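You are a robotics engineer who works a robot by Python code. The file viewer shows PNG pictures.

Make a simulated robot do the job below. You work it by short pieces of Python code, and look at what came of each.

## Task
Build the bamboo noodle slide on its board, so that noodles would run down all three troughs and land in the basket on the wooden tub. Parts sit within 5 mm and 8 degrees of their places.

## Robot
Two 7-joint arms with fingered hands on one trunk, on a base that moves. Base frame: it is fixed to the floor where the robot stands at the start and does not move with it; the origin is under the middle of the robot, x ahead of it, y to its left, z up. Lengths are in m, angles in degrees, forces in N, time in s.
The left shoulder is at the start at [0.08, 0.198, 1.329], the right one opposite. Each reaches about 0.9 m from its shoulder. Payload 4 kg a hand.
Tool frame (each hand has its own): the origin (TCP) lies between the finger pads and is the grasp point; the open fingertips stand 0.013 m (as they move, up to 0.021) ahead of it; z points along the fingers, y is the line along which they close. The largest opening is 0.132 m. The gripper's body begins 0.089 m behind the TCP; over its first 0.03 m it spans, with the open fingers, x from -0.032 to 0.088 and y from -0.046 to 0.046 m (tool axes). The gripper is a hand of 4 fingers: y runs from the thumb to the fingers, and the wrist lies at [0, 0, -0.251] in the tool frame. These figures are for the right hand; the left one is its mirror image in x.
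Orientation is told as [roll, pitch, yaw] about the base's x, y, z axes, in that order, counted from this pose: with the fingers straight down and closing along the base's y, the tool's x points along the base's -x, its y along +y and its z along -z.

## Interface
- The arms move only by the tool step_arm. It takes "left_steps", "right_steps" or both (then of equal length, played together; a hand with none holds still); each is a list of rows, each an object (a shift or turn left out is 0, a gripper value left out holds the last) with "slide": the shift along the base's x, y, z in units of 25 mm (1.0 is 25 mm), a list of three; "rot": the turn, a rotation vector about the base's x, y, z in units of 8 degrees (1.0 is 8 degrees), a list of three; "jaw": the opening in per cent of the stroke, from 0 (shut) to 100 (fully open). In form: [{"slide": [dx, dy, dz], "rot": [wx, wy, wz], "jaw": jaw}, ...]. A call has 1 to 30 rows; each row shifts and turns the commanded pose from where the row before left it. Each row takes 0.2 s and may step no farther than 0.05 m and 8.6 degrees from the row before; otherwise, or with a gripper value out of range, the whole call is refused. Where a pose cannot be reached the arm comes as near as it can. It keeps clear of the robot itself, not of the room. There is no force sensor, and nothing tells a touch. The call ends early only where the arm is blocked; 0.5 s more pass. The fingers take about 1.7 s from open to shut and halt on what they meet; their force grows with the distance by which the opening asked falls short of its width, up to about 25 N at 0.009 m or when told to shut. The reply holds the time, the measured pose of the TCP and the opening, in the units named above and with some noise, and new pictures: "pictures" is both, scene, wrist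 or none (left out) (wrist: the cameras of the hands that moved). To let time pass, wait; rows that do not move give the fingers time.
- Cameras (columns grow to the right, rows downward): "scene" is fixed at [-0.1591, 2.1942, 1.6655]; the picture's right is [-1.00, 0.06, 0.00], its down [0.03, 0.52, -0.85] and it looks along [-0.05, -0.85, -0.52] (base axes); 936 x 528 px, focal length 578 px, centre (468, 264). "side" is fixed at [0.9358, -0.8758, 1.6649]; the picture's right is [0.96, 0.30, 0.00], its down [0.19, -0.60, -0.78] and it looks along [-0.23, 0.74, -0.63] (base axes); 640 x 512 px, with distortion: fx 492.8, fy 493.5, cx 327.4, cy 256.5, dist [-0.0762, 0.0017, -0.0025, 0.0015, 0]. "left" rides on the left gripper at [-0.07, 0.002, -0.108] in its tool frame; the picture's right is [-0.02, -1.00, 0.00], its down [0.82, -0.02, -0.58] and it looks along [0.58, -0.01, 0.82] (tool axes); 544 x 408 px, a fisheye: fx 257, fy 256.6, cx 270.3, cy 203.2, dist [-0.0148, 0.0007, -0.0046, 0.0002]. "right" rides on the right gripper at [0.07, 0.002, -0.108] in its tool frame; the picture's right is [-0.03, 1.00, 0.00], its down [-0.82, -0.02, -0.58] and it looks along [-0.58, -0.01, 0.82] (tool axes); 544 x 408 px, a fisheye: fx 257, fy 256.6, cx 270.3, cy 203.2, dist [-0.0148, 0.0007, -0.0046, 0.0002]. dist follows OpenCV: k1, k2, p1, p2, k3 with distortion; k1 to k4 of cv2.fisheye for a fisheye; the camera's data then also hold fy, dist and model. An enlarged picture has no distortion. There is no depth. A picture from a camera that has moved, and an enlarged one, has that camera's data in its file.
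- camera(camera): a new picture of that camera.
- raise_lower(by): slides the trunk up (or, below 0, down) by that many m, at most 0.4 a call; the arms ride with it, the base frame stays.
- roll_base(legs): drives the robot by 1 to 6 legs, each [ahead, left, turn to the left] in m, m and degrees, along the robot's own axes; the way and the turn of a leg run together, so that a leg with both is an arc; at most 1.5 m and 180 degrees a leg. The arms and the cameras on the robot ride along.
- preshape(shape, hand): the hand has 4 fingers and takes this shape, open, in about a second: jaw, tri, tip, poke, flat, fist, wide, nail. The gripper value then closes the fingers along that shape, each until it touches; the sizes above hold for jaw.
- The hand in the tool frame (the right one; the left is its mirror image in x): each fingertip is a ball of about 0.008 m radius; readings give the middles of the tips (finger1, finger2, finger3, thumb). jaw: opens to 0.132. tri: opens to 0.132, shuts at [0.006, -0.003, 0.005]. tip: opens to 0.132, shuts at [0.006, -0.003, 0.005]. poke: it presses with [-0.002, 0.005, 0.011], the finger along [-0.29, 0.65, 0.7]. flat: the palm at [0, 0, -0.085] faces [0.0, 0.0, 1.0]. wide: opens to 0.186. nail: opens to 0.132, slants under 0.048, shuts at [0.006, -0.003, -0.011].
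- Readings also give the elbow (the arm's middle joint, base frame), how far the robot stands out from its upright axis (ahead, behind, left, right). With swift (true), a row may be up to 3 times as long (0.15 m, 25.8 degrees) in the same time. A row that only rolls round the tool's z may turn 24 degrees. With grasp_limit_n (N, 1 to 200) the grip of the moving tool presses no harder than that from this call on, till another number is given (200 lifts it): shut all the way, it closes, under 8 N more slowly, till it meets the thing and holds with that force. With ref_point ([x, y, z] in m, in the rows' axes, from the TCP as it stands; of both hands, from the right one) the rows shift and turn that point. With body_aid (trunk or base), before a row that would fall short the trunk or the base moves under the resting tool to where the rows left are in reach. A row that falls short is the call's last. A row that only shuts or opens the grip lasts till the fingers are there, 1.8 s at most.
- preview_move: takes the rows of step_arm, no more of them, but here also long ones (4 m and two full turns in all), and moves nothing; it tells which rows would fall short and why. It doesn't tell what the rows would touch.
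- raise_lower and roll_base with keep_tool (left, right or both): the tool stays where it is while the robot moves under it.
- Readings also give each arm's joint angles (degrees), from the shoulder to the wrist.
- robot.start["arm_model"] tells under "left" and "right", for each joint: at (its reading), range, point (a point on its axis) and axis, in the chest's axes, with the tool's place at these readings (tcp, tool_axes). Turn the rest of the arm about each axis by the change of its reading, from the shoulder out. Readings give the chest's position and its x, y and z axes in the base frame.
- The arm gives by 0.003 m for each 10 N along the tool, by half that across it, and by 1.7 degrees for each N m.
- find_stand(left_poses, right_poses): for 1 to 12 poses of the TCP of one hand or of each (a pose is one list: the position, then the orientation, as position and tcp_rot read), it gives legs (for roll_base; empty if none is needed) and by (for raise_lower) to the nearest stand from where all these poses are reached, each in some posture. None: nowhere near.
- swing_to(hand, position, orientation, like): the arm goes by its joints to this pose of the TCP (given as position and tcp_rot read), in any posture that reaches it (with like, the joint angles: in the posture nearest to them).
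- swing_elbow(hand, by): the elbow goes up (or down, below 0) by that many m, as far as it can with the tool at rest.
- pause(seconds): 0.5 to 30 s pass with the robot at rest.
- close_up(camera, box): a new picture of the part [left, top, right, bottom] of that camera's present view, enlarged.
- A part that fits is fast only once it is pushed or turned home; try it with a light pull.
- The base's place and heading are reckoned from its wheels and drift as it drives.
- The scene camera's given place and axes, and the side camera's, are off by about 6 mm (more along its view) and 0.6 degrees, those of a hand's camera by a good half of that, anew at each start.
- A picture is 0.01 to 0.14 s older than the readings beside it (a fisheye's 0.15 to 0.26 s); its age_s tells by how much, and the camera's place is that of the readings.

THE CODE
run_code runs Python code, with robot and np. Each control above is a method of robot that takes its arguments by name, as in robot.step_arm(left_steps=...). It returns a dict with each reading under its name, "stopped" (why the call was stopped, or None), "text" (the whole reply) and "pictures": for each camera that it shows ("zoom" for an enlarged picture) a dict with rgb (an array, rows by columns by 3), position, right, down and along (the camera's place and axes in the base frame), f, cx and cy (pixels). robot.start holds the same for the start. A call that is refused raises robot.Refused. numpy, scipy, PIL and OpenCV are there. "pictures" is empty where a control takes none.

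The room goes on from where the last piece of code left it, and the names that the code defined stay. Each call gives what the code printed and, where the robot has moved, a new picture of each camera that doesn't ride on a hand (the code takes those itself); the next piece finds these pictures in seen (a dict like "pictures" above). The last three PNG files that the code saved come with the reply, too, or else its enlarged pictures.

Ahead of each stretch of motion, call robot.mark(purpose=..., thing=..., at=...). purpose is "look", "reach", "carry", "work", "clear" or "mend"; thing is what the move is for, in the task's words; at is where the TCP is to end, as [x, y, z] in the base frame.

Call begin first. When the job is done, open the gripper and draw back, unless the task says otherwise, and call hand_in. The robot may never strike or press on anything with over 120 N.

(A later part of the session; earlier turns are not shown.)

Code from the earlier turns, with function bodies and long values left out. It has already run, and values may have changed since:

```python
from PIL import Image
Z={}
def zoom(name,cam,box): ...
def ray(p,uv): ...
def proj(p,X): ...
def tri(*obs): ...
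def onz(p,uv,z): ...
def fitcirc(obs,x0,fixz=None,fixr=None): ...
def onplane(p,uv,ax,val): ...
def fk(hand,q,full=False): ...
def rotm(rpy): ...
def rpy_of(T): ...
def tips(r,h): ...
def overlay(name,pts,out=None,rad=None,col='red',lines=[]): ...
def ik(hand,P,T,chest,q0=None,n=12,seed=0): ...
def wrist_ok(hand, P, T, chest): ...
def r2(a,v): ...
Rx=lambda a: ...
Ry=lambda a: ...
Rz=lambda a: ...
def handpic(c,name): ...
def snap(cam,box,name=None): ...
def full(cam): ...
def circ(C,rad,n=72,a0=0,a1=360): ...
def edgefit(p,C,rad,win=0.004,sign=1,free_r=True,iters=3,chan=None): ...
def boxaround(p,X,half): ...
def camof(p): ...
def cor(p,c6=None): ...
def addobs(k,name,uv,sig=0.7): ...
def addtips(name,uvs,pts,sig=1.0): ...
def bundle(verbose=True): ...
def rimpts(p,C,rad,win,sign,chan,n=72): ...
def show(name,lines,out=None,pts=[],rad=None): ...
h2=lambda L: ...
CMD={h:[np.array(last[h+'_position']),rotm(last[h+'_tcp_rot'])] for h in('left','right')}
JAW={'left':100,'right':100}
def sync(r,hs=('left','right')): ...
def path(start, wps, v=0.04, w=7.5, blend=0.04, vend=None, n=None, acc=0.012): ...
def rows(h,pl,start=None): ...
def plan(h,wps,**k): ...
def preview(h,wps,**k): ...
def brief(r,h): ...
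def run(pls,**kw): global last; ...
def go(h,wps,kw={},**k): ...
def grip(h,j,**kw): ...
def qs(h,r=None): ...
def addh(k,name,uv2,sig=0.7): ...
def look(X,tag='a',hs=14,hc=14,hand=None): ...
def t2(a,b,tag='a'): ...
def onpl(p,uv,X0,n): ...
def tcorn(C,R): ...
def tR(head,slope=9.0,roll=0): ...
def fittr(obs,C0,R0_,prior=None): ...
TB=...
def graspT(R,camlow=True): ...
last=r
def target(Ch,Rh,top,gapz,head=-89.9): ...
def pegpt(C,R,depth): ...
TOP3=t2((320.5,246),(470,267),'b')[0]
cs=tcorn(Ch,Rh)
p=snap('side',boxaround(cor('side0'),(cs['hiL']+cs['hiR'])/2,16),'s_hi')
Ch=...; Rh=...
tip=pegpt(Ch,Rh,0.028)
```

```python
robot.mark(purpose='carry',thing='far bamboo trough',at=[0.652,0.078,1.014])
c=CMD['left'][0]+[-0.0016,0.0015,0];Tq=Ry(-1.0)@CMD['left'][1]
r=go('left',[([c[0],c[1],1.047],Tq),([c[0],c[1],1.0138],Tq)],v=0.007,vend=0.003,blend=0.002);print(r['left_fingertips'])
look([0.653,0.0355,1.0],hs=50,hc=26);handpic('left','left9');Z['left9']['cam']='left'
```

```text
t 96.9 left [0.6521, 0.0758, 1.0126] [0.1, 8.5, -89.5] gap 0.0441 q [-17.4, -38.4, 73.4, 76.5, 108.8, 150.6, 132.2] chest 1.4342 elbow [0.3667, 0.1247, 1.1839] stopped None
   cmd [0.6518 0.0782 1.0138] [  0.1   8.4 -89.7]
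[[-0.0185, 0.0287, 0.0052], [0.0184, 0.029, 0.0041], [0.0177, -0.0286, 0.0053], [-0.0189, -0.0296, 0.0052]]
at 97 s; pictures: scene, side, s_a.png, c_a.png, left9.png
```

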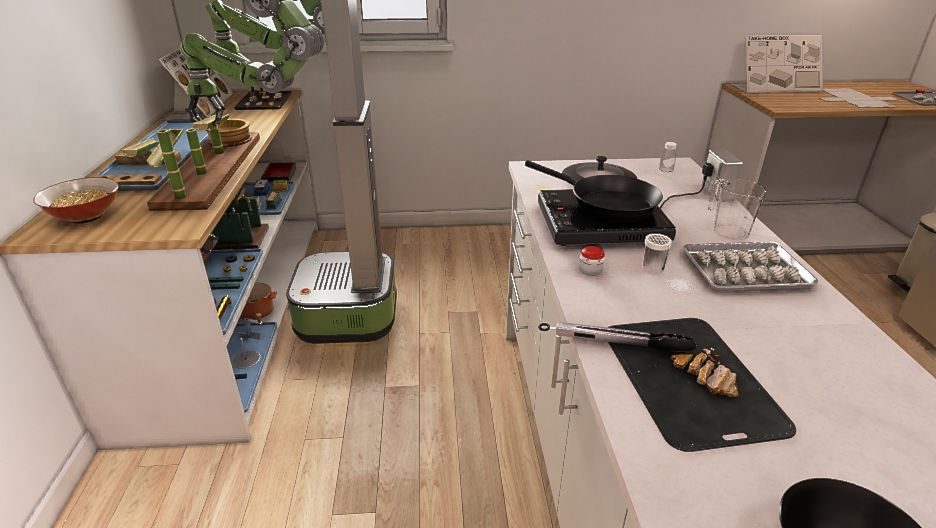

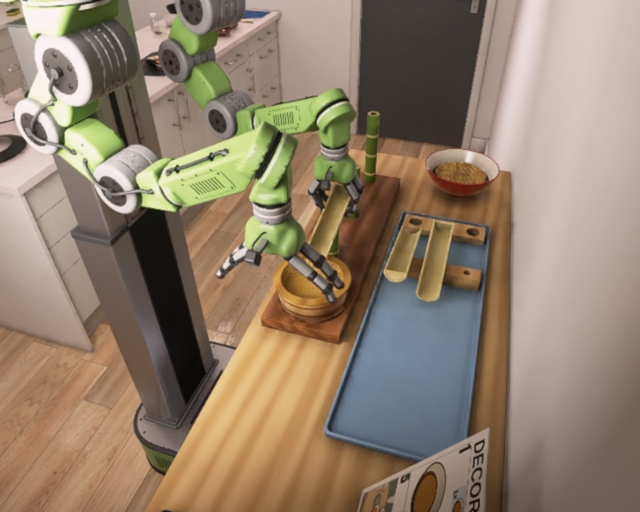

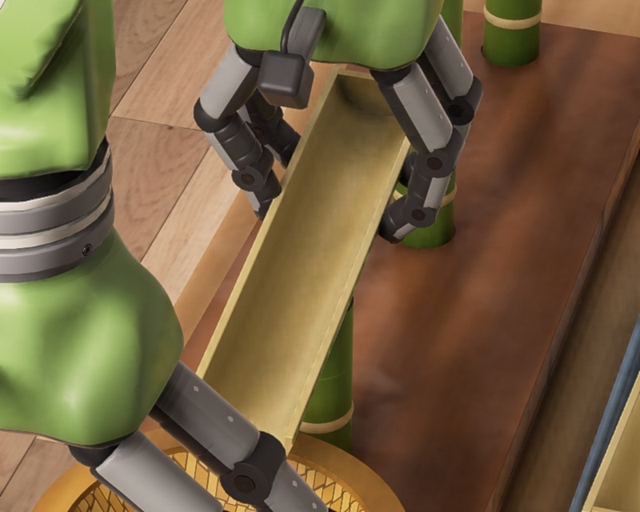

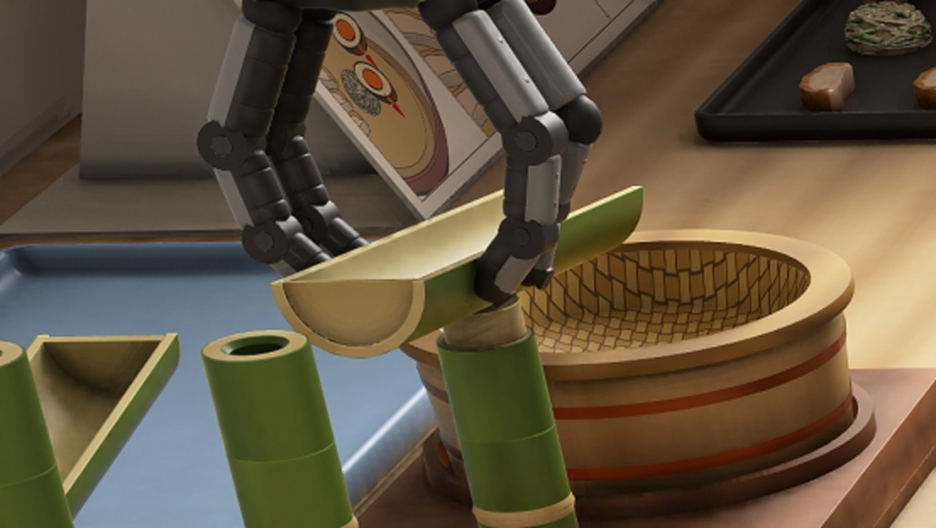

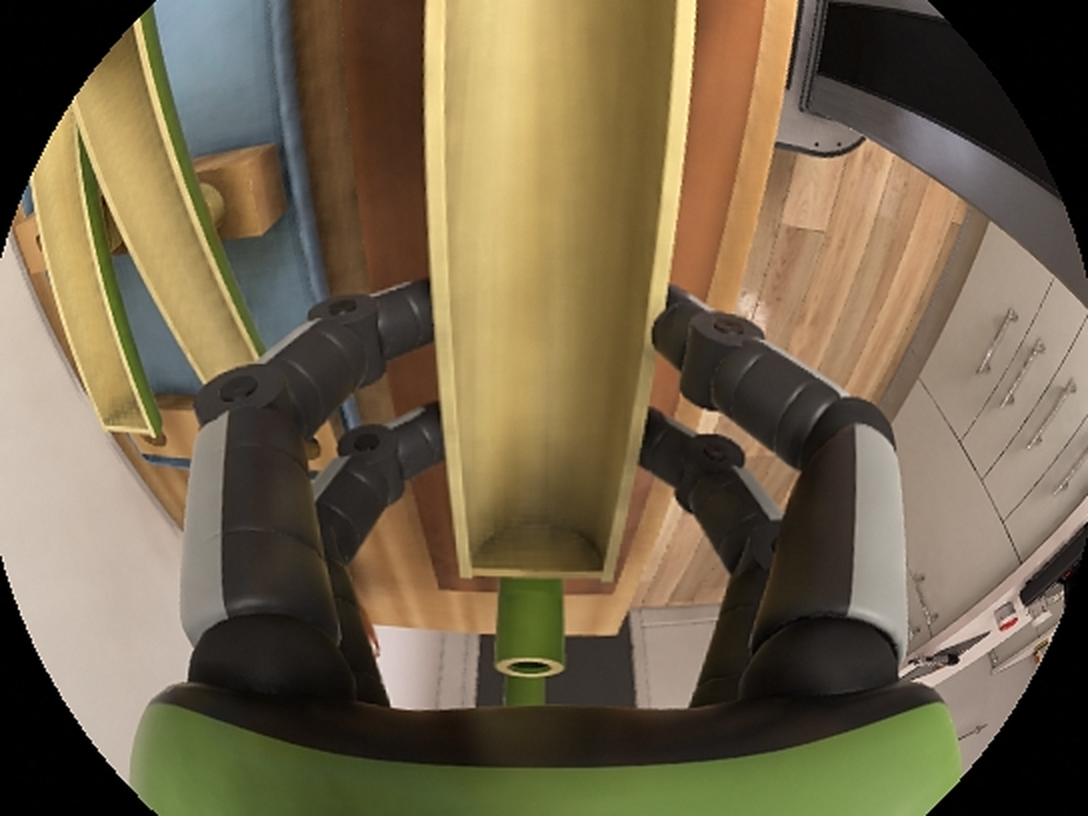

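```python
ch=np.array([0.2697,-0.0638,1.43])
Rd=tR(-89.9)
def handat(top,gap,s,th,tx=0,camlow=True):
    C=np.array(top)+[0,0,gap+0.028]-Rd@Ry(-9)@np.array([-0.0042,0,-0.0377])
    return C+Rd@[s,0,-0.003],Ry(-th)@Rx(tx)@graspT(Rd,camlow)
for name,top in (('T2',[0.6525,0.237,1.0357]),('T1',[0.6523,0.4372,1.0973])):
  for s in (-0.043,-0.06):
    for tx in (0,6):
      out=[]
      for th in (0,3,5,8,11):
        P_,T_=handat(top,0.012,s,th,tx);out.append((th,wrist_ok('left',P_,T_,ch)))
      print(name,s,tx,P_,out)
def pvlong(h,wps):
    r=robot.preview_move(**{h+'_steps':rows(h,[(np.array(p),T,50) for p,T in wps])});return r['text'].split('\n')[0]
c=CMD['left'][0]
for th in (0,3,5,8):
    P_,T_=handat([0.6525,0.237,1.0357],0.012,-0.05,th)
    G=TB[0]+TB[1]@[-0.05,0,-0.003]
    print(th,pvlong('left',[(c+[0,0,0.04],Tq),([0.75,0.1,1.06],T_),(G+[0,0,0.04],T_),(G,T_),(G+[0,0,0.1],T_),([0.76,0.22,1.125],T_),(P_,T_),(P_-[0,0,0.04],T_)]))
```

```text
T2 -0.043 0 [0.6524 0.2757 1.1172] [(0, (118.9, 0.327)), (3, (116.5, 0.315)), (5, (114.7, 0.307)), (8, (111.9, 0.296)), (11, (108.7, 0.285))]
T2 -0.043 6 [0.6524 0.2757 1.1172] [(0, (116.7, 0.321)), (3, (114.2, 0.309)), (5, (112.3, 0.301)), (8, (109.2, 0.29)), (11, (106.0, 0.279))]
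T2 -0.06 0 [0.6524 0.2925 1.1198] [(0, (118.6, 0.332)), (3, (116.4, 0.321)), (5, (114.6, 0.313)), (8, (112.0, 0.302)), (11, (109.0, 0.291))]
T2 -0.06 6 [0.6524 0.2925 1.1198] [(0, (116.4, 0.325)), (3, (113.8, 0.313)), (5, (112.1, 0.306)), (8, (109.1, 0.294)), (11, (105.9, 0.283))]
T1 -0.043 0 [0.6522 0.4759 1.1788] [(0, (115.4, 0.429)), (3, (114.3, 0.42)), (5, (113.8, 0.414)), (8, (112.6, 0.405)), (11, (111.3, 0.397))]
T1 -0.043 6 [0.6522 0.4759 1.1788] [(0, (112.9, 0.411)), (3, (112.0, 0.402)), (5, (111.1, 0.396)), (8, (109.8, 0.387)), (11, (108.3, 0.378))]
T1 -0.06 0 [0.6522 0.4927 1.1814] [(0, (113.4, 0.441)), (3, (112.8, 0.432)), (5, (112.4, 0.426)), (8, (111.3, 0.418)), (11, (110.1, 0.41))]
T1 -0.06 6 [0.6522 0.4927 1.1814] [(0, (111.3, 0.423)), (3, (110.5, 0.414)), (5, (109.7, 0.408)), (8, (108.8, 0.399)), (11, (107.5, 0.391))]
0 left hand would fall short: row 7 (row 7: joint 3, 6 at its end (1 is at the shoulder); short by 0.041 m and 0.0 degrees; another posture of the arm reaches the last pose; with body_aid the robot looks for a place from which the rows are in reach)
3 left hand would fall short: row 7 (row 7: the arm would meet the robot's body; short by 0.014 m and 0.0 degrees; another posture of the arm reaches the last pose; with body_aid the robot looks for a place from which the rows are in reach)
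5 left hand would fall short: row 7 (row 7: the arm would meet the robot's body; short by 0.018 m and 0.0 degrees; another posture of the arm reaches the last pose; with body_aid the robot looks for a place from which the rows are in reach)
8 left hand would fall short: row 7 (row 7: the arm would meet the robot's body; short by 0.026 m and 0.0 degrees; another posture of the arm reaches the last pose; with body_aid the robot looks for a place from which the rows are in reach)
at 97 s; pictures: scene, side
```

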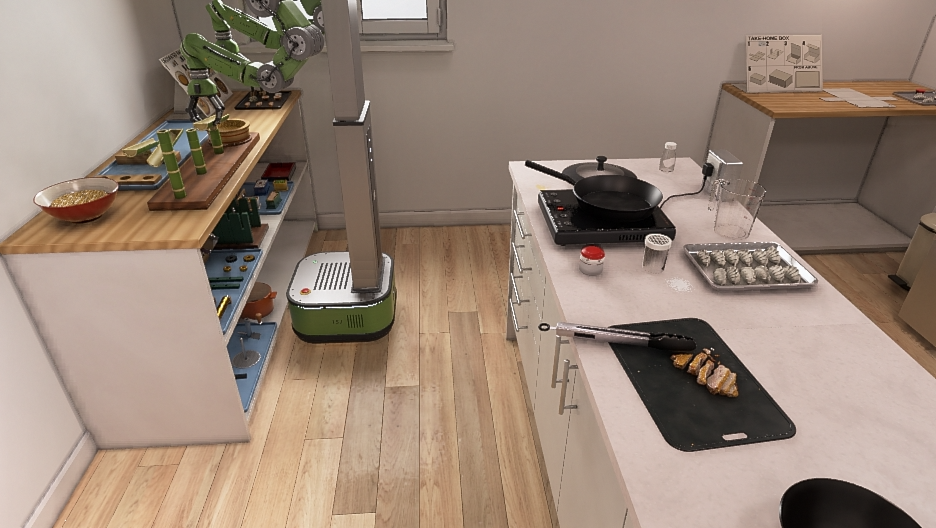

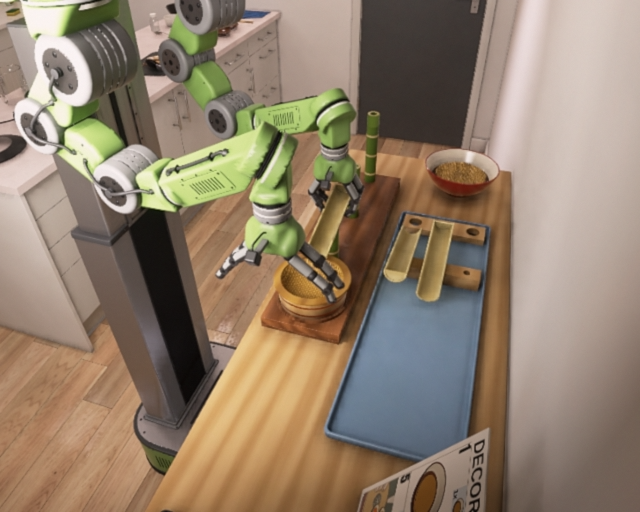

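```python
TgB=graspT(TB[1]);GB=TB[0]+TB[1]@[-0.043,0,-0.002];print(GB,rpy_of(TgB))
c=CMD['left'][0];JAW['left']=52
wp=[([c[0],c[1],1.056],Ry(-3)@Tq),([0.76,0.088,1.056],Ry(-2)@Tq),([GB[0]+0.001,GB[1],1.02],TgB,48),([GB[0]+0.001,GB[1],0.973],TgB,48)]
pv=preview('left',wp,blend=0.015);JAW['left']=0
if 'every row' in pv['text']:
    robot.mark(purpose='clear',thing='far bamboo trough',at=[0.652,0.078,1.056])
    r=grip('left',52)
    robot.mark(purpose='reach',thing='middle bamboo trough',at=[float(a) for a in GB])
    r=go('left',wp,blend=0.015)
    handpic('left','left10');Z['left10']['cam']='left';look([0.653,0.0355,1.0],hs=50,hc=26)
```

```text
[0.9023 0.1042 0.9354] [  0.2177   8.8752 -90.3634]
12 every row is in reach
left fingertips at the last pose, as now bent (base frame): [[0.931, 0.086, 0.964], [0.932, 0.121, 0.971], [0.874, 0.122, 0.97], [0.873, 0.085, 0.964]]
t 99.0 left [0.6509, 0.0767, 1.0126] [0.0, 8.5, -89.5] gap 0.0676 q [-17.4, -38.5, 73.2, 76.8, 108.8, 150.7, 132.1] chest 1.4341 elbow [0.3666, 0.1296, 1.1825] stopped None
   cmd [0.6518 0.0782 1.0138] [  0.1   8.4 -89.7]
t 102.7 left [0.9035, 0.1036, 0.973] [0.2, 8.8, -90.5] gap 0.0635 q [-7.1, 32.0, 25.5, 37.9, 131.3, 118.3, 145.8] chest 1.4335 elbow [0.595, 0.1023, 1.2325] stopped None
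   cmd [0.9033 0.1042 0.973 ] [  0.2   8.9 -90.4]
at 103 s; pictures: scene, side, left10.png, s_a.png, c_a.png
```

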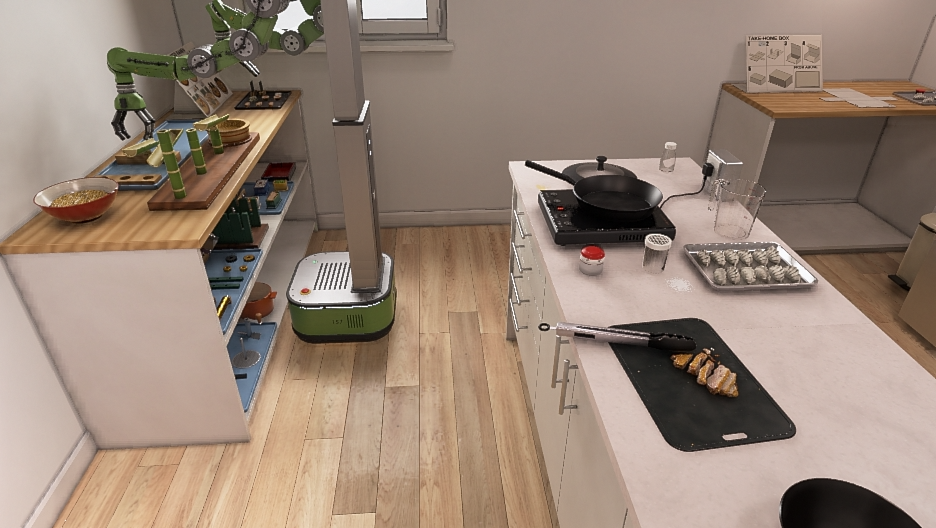

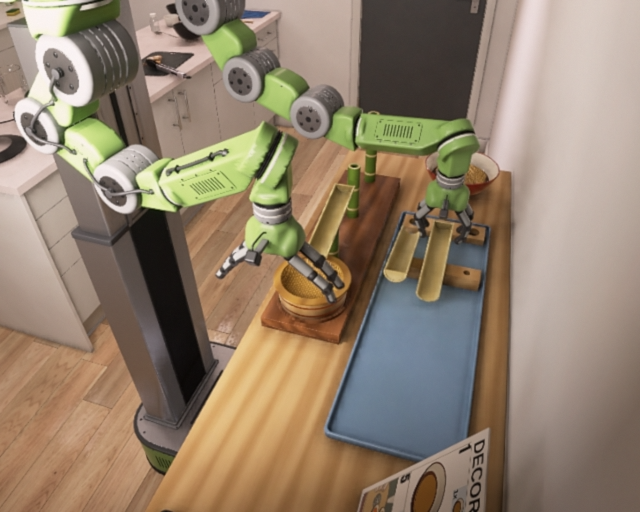

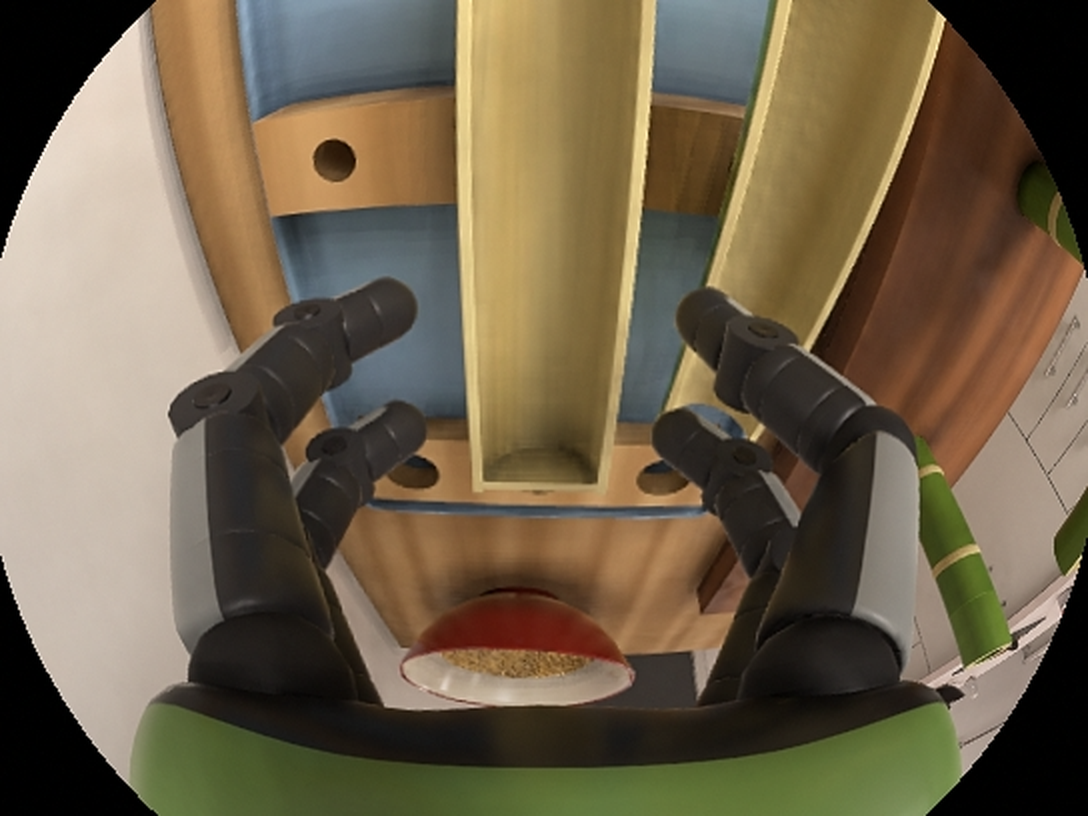

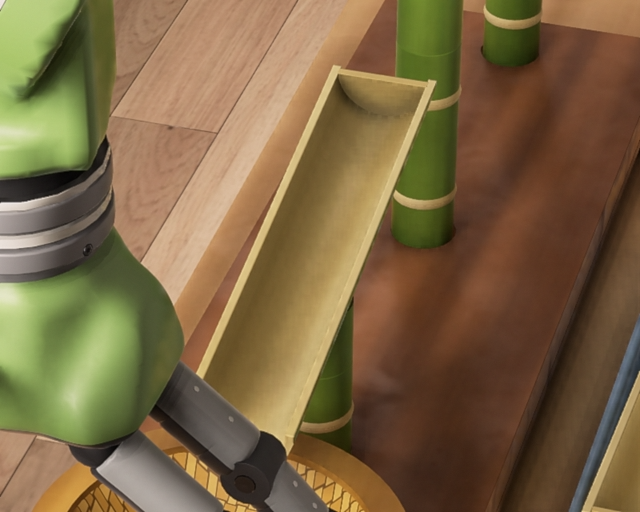

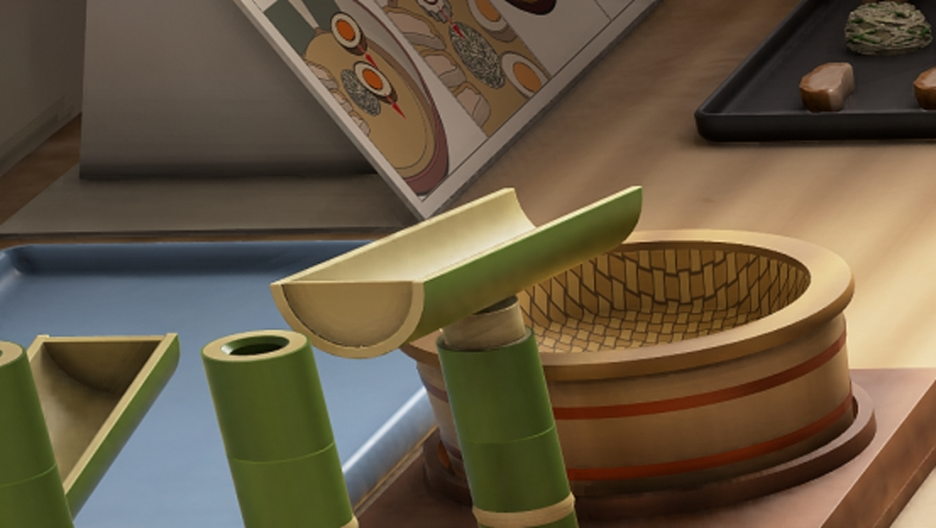

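```python
F3=fittr([('hiR','s_a',(333,66)),('hiL','s_a',(436,82)),('hiL','c_a',(271,284)),('hiR','c_a',(424,281)),('loR','c_a',(641,186)),('loL','c_a',(513,188))],[0.653,0.03,1.01],tR(-90));print(pegpt(*F3,0))
p=cor('left10');n=TB[1][:,2]
e=np.array([onpl(p,np.array(uv)/2,TB[0],n) for uv in [(474,491),(607,493),(455,100),(652,100),(460,280),(636,280)]]);print(e)
X0=np.array(last['left_position'])+0.005*TgB[:,2]
tp=np.array([onpl(p,np.array(u)/2,X0,n) for u in [(391,304),(403,424),(701,314),(675,431)]]);print(tp.mean(0),X0)
dx=e[4:].mean(0)[0]-tp.mean(0)[0];print(dx)
if abs(dx)<0.003:
    r=go('left',[([CMD['left'][0][0]+dx+0.0003,GB[1],0.9358],TgB)],v=0.015)
    r=grip('left',0,grasp_limit_n=14);print(r['left_fingertips'])
    handpic('left','left11');Z['left11']['cam']='left';look([0.902,0.066,0.93],hs=50,hc=28)
```

```text
C [0.6527 0.031  1.0109] head,slope,roll [-89.5   9.   -0.3] res [0.4 0.4 0.2 0.5 1.9 1.8]
[0.6525 0.0352 0.9732]
[[0.9277 0.1804 0.9494]
 [0.8753 0.1798 0.9491]
 [0.9281 0.041  0.9277]
 [0.8755 0.0391 0.9271]
 [0.9279 0.0942 0.936 ]
 [0.8753 0.0926 0.9354]]
[0.9025 0.1025 0.9678] [0.9035 0.1044 0.9681]
-0.0009188798479869975
t 103.6 left [0.9034, 0.1031, 0.9366] [0.1, 8.8, -90.5] gap 0.0635 q [-7.2, 34.2, 19.1, 37.6, 134.8, 111.8, 150.1] chest 1.4282 elbow [0.595, 0.1027, 1.2152] stopped None
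   cmd [0.9027 0.1042 0.9358] [  0.2   8.9 -90.4]
t 105.1 left [0.9032, 0.1032, 0.9361] [0.1, 8.8, -90.5] gap 0.0442 q [-7.2, 34.1, 19.1, 37.7, 134.8, 111.8, 150.1] chest 1.4282 elbow [0.5976, 0.1029, 1.2159] stopped None
   cmd [0.9027 0.1042 0.9358] [  0.2   8.9 -90.4]
[[-0.0183, 0.0295, 0.0047], [0.0184, 0.0304, 0.0055], [0.0179, -0.0298, 0.0046], [-0.0187, -0.0299, 0.0056]]
at 105 s; pictures: scene, side, left11.png, s_a.png, c_a.png
```

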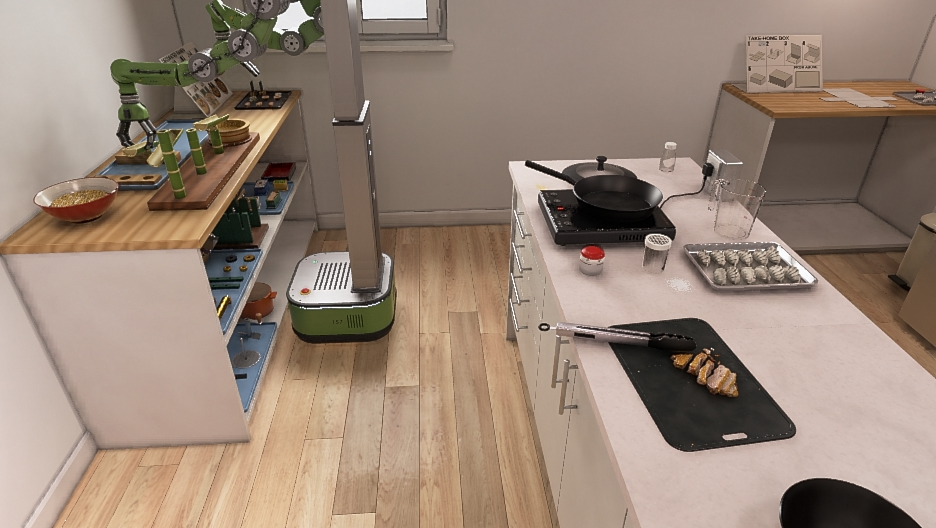

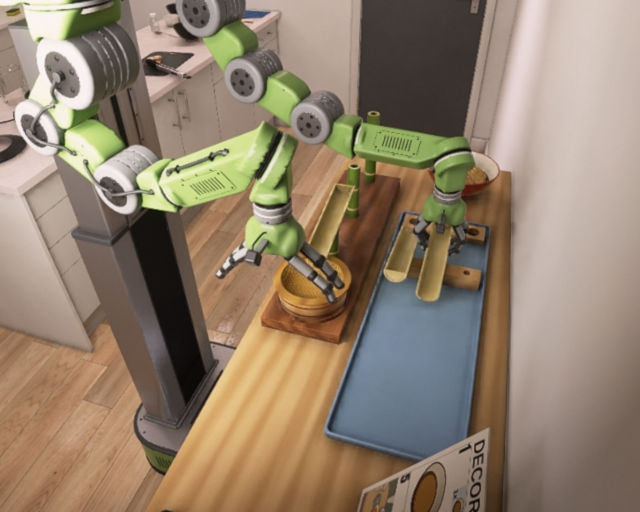

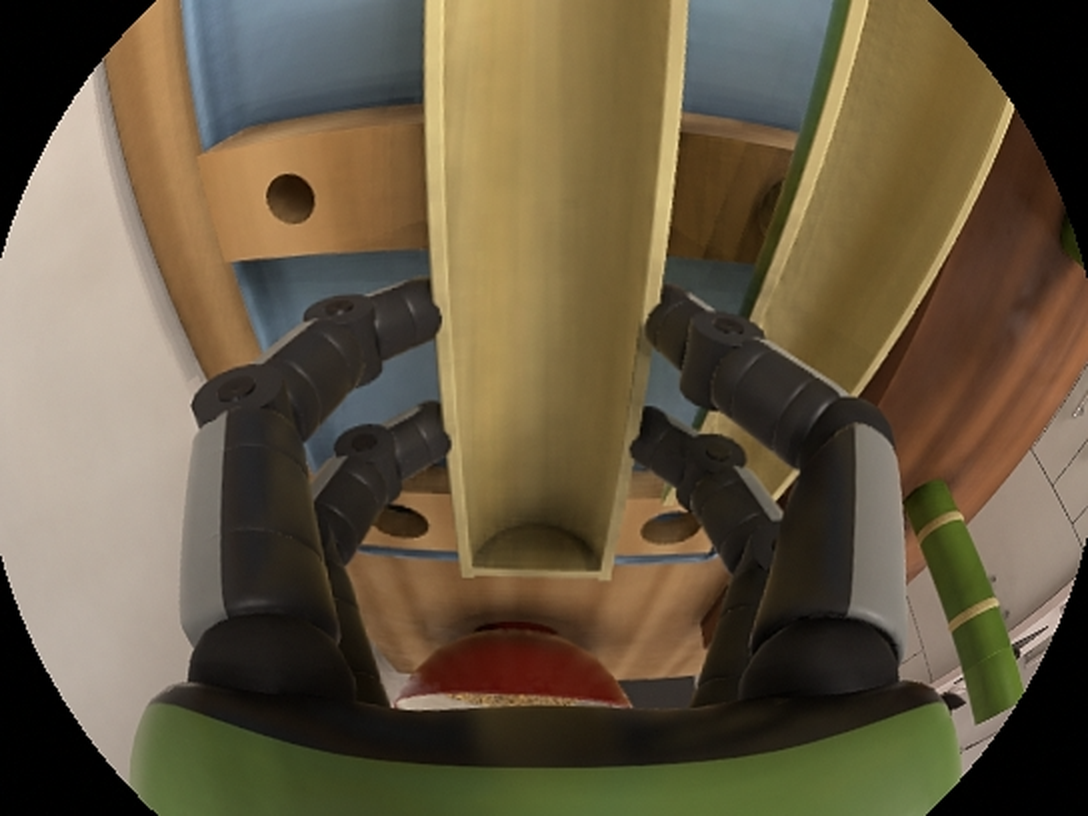

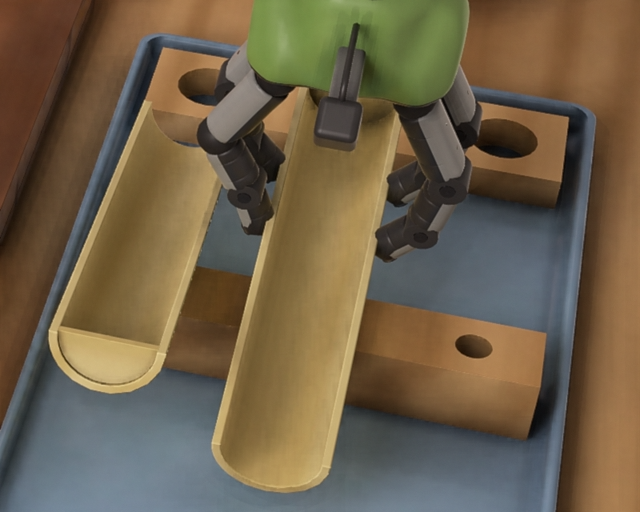

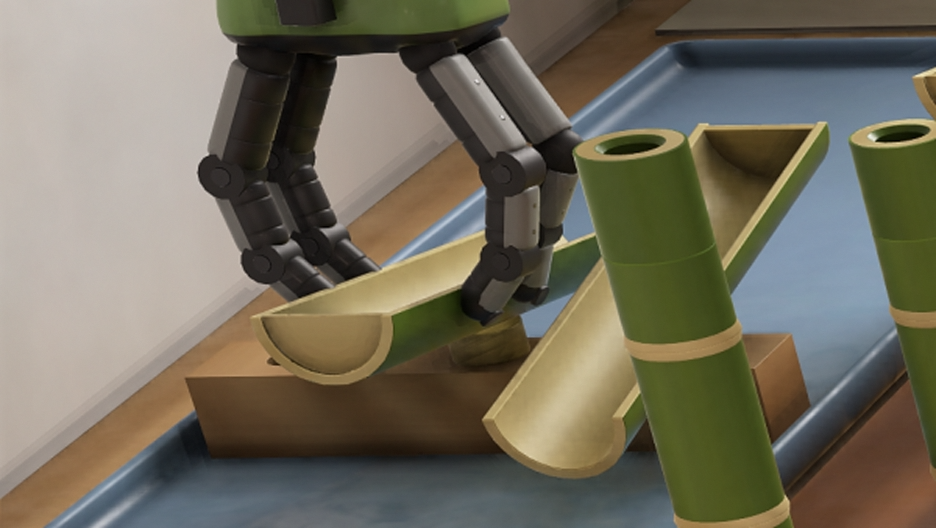

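```python
look([0.6525,0.237,1.035],'b',hs=12,hc=11)
P2,T2=target(TB[0],TB[1],[0.6527,0.237,1.0357],0.013);print(P2,rpy_of(T2))
c=CMD['left'][0]
wp=[([c[0],c[1],1.03],TgB),([0.83,0.19,P2[2]],T2),(P2+[0.09,0,0],T2)]
pv=preview('left',wp,blend=0.04,v=0.032,acc=0.007)
```

```text
[0.6536 0.2746 1.1199] [  0.    9.  -89.9]
16 every row is in reach
left fingertips at the last pose, as now bent (base frame): [[0.773, 0.257, 1.111], [0.773, 0.292, 1.117], [0.713, 0.292, 1.117], [0.713, 0.255, 1.111]]
at 105 s; pictures: scene, side, s_b.png, c_b.png
```

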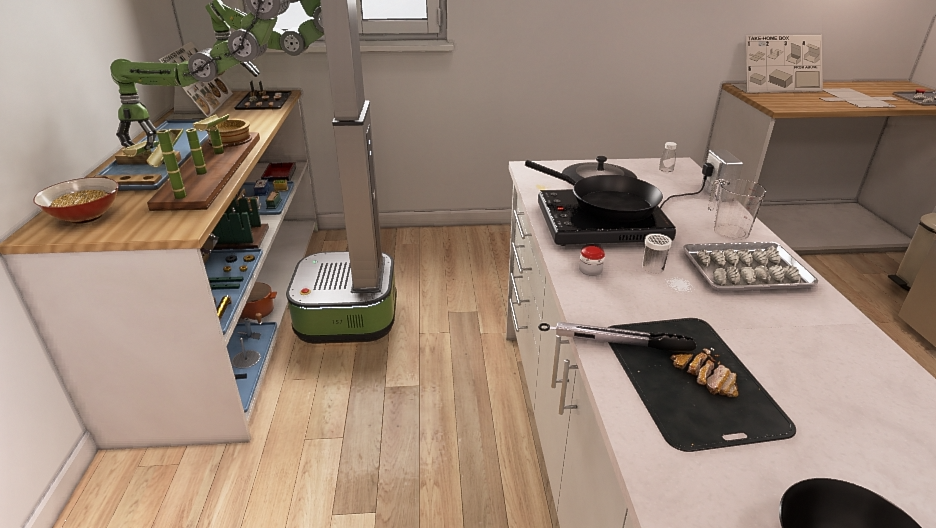

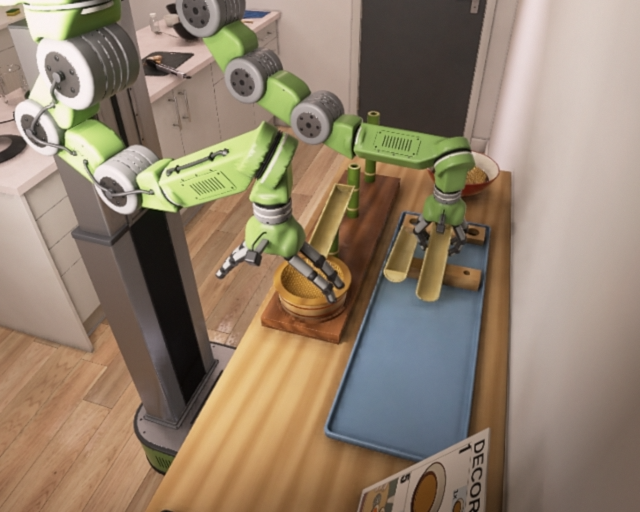

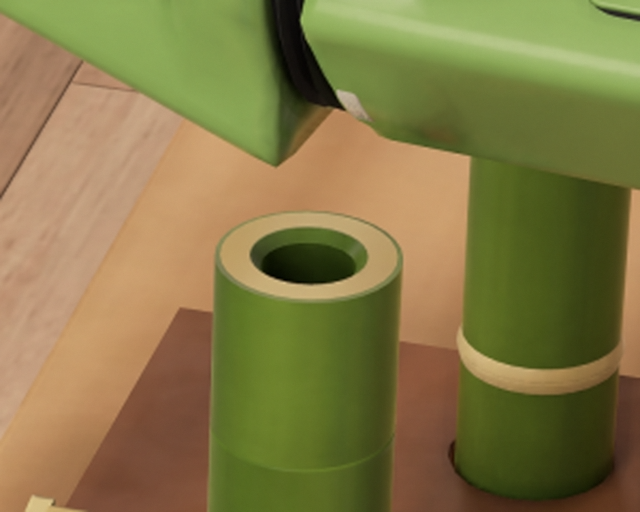

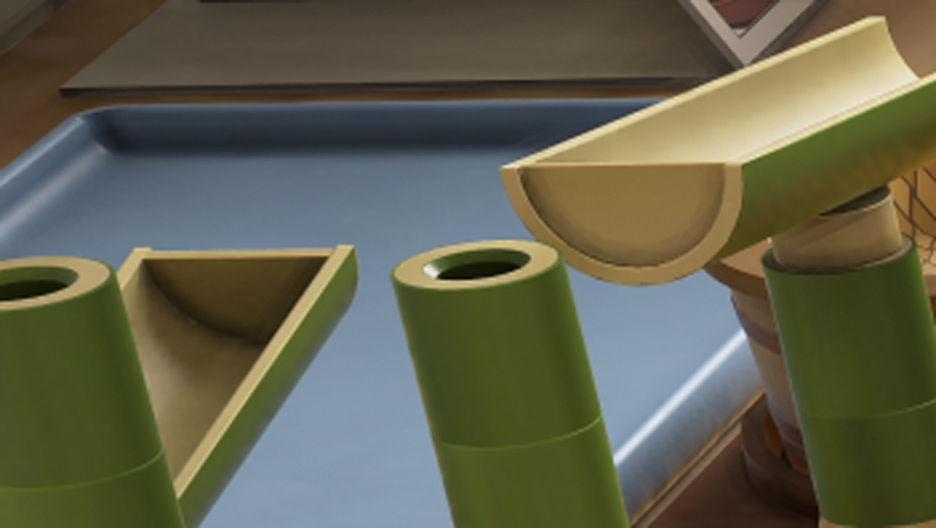

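```python
TOP2=t2((309,256),(476,265),'b')[0];print(TOP2)
P2,T2=target(TB[0],TB[1],TOP2,0.013);print(P2)
robot.mark(purpose='carry',thing='middle bamboo trough',at=[float(P2[0]),float(P2[1]),1.079])
wp=[([c[0],c[1],1.03],TgB),([0.83,0.19,P2[2]],T2),(P2+[0.09,0,0],T2)]
r=go('left',wp,blend=0.04,v=0.032,acc=0.007);print(r['left_fingertips'])
handpic('left','left12');Z['left12']['cam']='left';look([0.743,0.237,1.09],hs=50,hc=28)
```

```text
[0.6518 0.2361 1.0354]
[0.6527 0.2737 1.1196]
t 108.8 left [0.7429, 0.2719, 1.1185] [0.1, 9.1, -89.7] gap 0.0442 q [13.9, -18.3, 90.6, 46.0, 103.8, 155.5, 95.4] chest 1.4308 elbow [0.462, 0.1607, 1.2529] stopped None
   cmd [0.7427 0.2737 1.1196] [  0.    9.  -89.9]
[[-0.0183, 0.0295, 0.0047], [0.0184, 0.0304, 0.0055], [0.0179, -0.0298, 0.0046], [-0.0191, -0.0291, 0.0051]]
at 109 s; pictures: scene, side, left12.png, s_a.png, c_a.png
```

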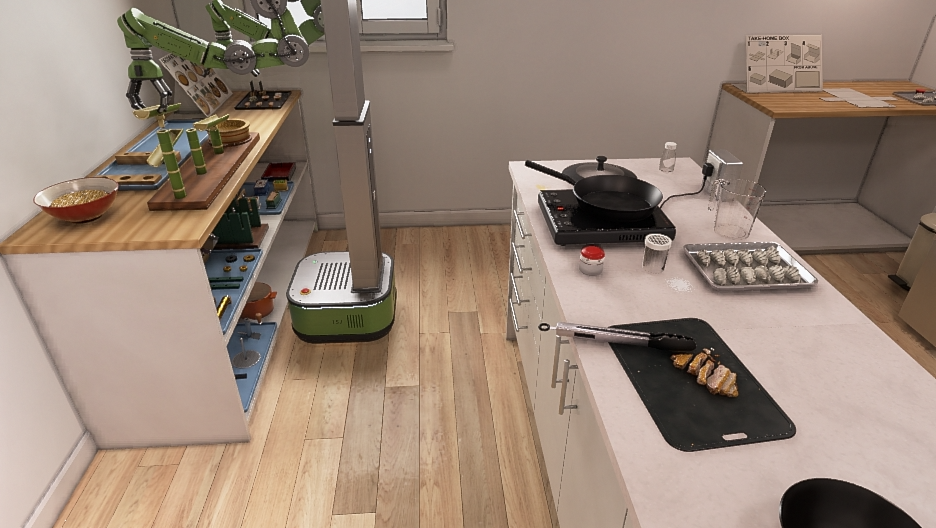

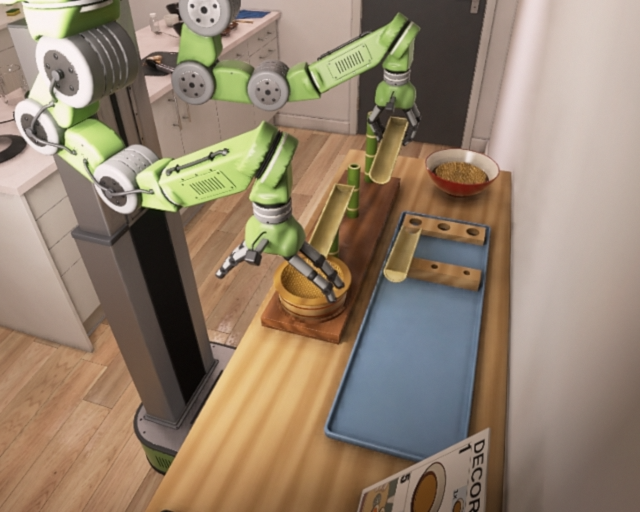

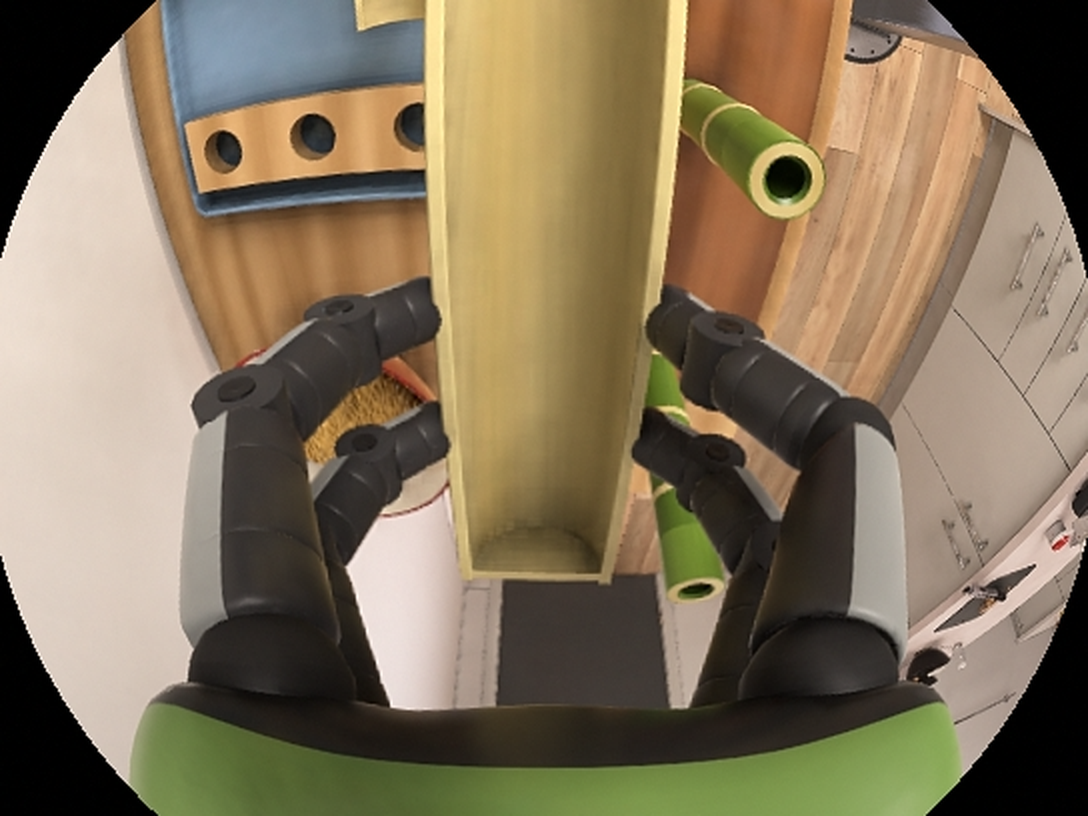

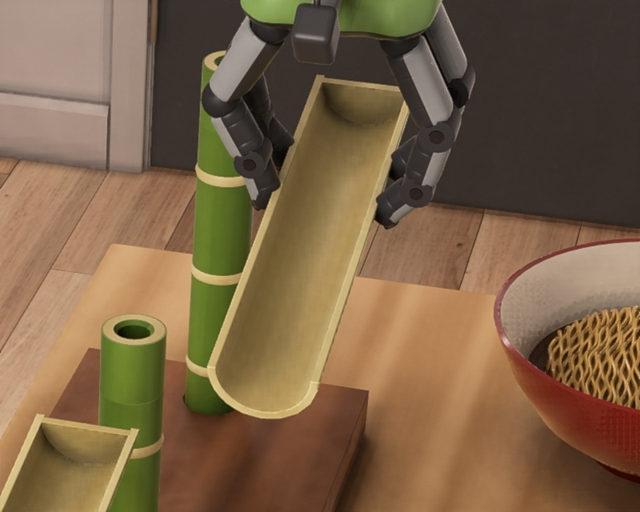

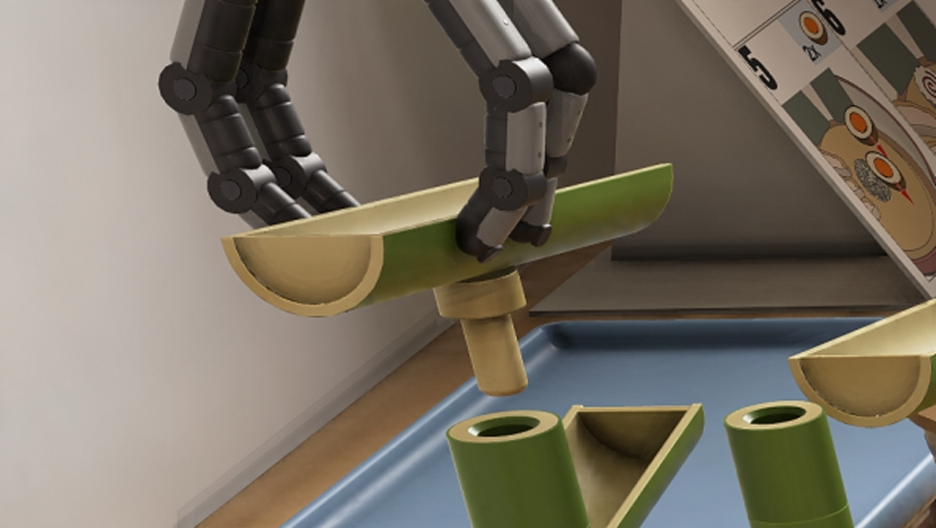

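```python
Ch,Rh=fittr([('hiR','s_a',(317,75)),('loR','s_a',(208,369)),('loL','s_a',(319,384)),('hiL','c_a',(221,239)),('hiR','c_a',(383,234)),('loR','c_a',(672,163))],[0.743,0.23,1.11],tR(-90))
tip=pegpt(Ch,Rh,0.028);print('tip',tip,'top',TOP2,onplane(cor('c_a'),(503,388),1,tip[1]))
if tip[2]-TOP2[2]>0.009:
    b0=np.array(last['robot x, y, heading']);
    r=robot.roll_base(legs=[[-(tip[0]-TOP2[0]),0,0]]);last=r;print(r['text'].split('\n')[-1],r['robot x, y, heading'],b0)
    sync(r);brief(r,'left')
    look([0.652,0.237,1.09],hs=46,hc=26);look([0.652,0.237,1.06],'b',hs=14,hc=13)
    Image.fromarray(Z['s_a']['rgb']).save('a.png');Image.fromarray(Z['c_a']['rgb']).save('b.png');Image.fromarray(Z['c_b']['rgb']).save('c.png')
```

```text
C [0.7428 0.2309 1.1126] head,slope,roll [-89.4  10.1  -0.4] res [0.1 0.5 0.6 0.3 0.3 0.4]
tip [0.7423 0.2364 1.047 ] top [0.6518 0.2361 1.0354] [0.7435 0.2364 1.0467]
chest axes: [[1.0, 0.0006, 0.0038], [-0.0006, 1.0, -0.0002], [-0.0038, 0.0002, 1.0]] [0.1802, -0.0627, -0.0] [ 0.2689 -0.0615 -0.2   ]
t 110.5 left [0.6468, 0.2732, 1.1211] [0.4, 9.2, -89.6] gap 0.0442 q [14.0, -18.3, 90.7, 46.0, 103.8, 155.5, 95.4] chest 1.4304 elbow [0.3745, 0.165, 1.2527] stopped None
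   cmd [0.6468 0.2732 1.1211] [  0.4   9.2 -89.6]
at 111 s; pictures: scene, side, a.png, b.png, c.png
```

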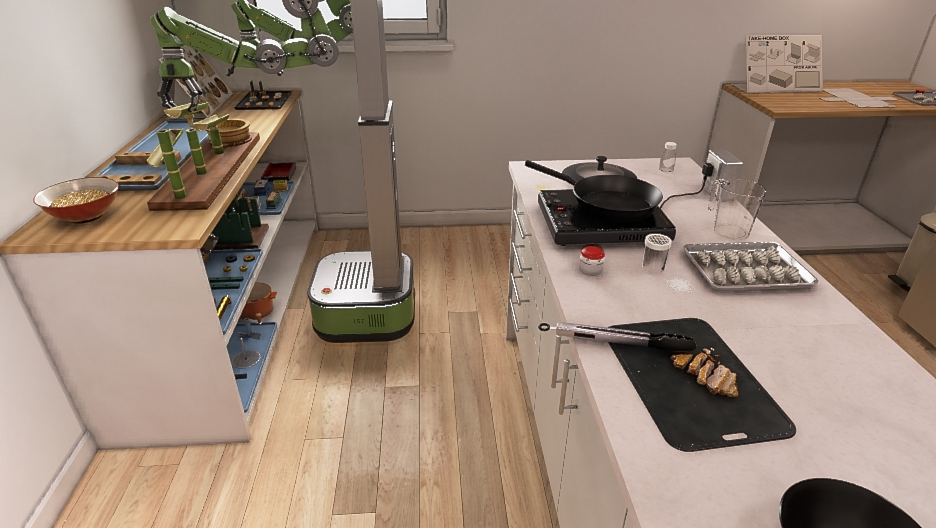

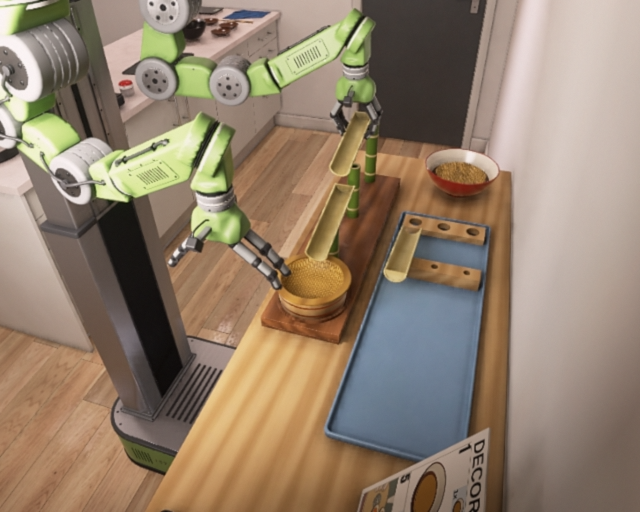

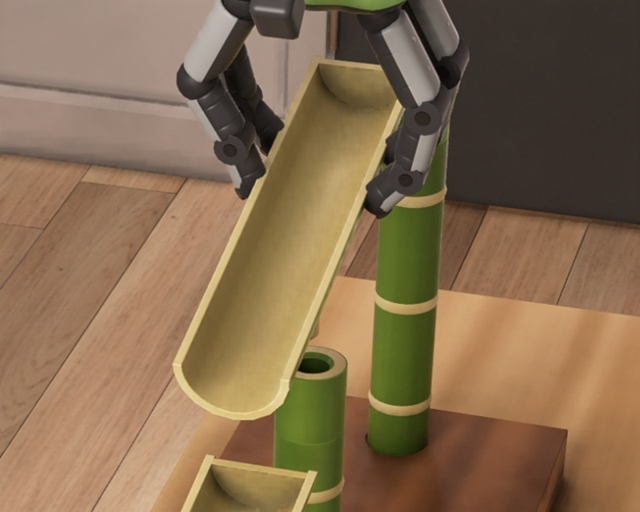

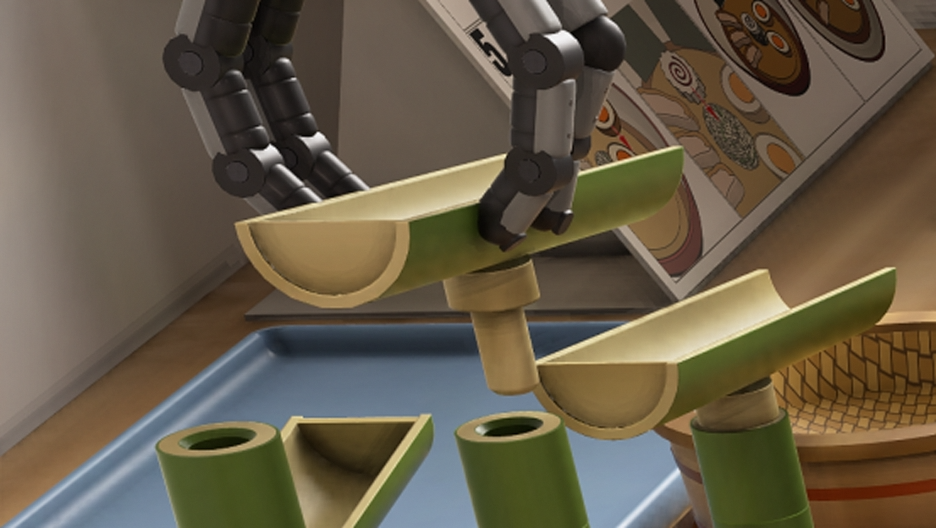

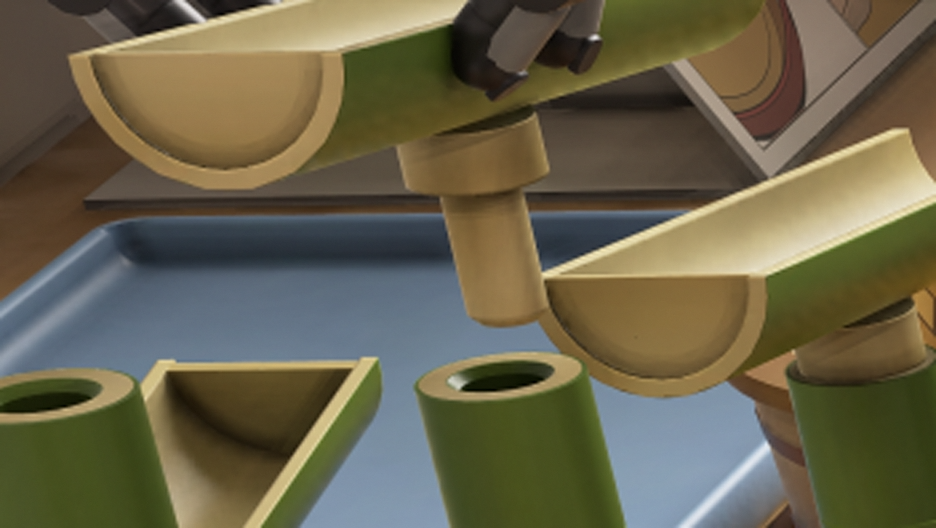

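```python
Ch,Rh=fittr([('hiR','s_a',(312,57)),('loR','s_a',(173,364)),('loL','s_a',(290,381)),('hiL','c_a',(234,224)),('hiR','c_a',(409,221)),('loR','c_a',(681,146)),('hiL','c_b',(69,56)),('hiR','c_b',(342,51))],[0.65,0.23,1.11],tR(-90))
tip=pegpt(Ch,Rh,0.028);print('tip',tip,'top',TOP2,onplane(cor('c_b'),(508,315),1,tip[1]),'axis',Rh@Ry(-9)[:,2])
r=robot.preview_move(left_steps=[{'slide':[0,0,0]}]);print(r['text']);print(tips(last,'left'));print(last['text'])
```

```text
C [0.6461 0.2317 1.1155] head,slope,roll [-89.2  10.1   0.2] res [1.3 0.4 0.5 0.4 0.3 1.  0.1 0.6]
tip [0.6462 0.2372 1.0499] top [0.6518 0.2361 1.0354] [0.647  0.2372 1.049 ] axis [-0.0027 -0.0188  0.9998]
every row is in reach
left fingertips at the last pose, as now bent (base frame): [[0.682, 0.255, 1.11], [0.682, 0.291, 1.116], [0.622, 0.29, 1.116], [0.623, 0.254, 1.11]]
[[0.6765 0.2561 1.1137]
 [0.6771 0.2924 1.1188]
 [0.6169 0.2914 1.1192]
 [0.6179 0.255  1.1128]]
time_s: 110.5
left_position: [0.6468, 0.2732, 1.1211]
left_tcp_rot: [0.4, 9.2, -89.6]
left_finger_gap: 0.0442
left_shape: jaw
left_fingertips: [[-0.0183, 0.0295, 0.0047], [0.0184, 0.0304, 0.0055], [0.0179, -0.0298, 0.0046], [-0.0191, -0.0291, 0.0051]]
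left_joint angles: [14.0, -18.3, 90.7, 46.0, 103.8, 155.5, 95.4]
left_elbow: [0.3745, 0.165, 1.2527]
right_position: [0.564, -0.2957, 1.0844]
right_tcp_rot: [-0.2, -0.1, 90.0]
right_finger_gap: 0.1858
right_shape: wide
right_fingertips: [[0.0173, 0.1026, -0.013], [-0.0181, 0.1025, -0.0131], [-0.018, -0.103, -0.013], [0.0184, -0.1, -0.0138]]
right_joint angles: [6.7, -47.4, 94.0, 70.4, 109.4, 160.2, -77.4]
right_elbow: [0.2823, -0.2615, 1.2277]
trunk travel left (down, up): [-0.84, 0.0]
robot x, y, heading: [0.1802, -0.0627, -0.0]
stands out: [0.534, 0.275, 0.364, 0.328]
chest position: [0.1731, -0.0625, 1.4304]
chest axes: [[1.0, 0.0006, 0.0038], [-0.0006, 1.0, -0.0002], [-0.0038, 0.0002, 1.0]]
at 111 s; pictures: scene, side
```

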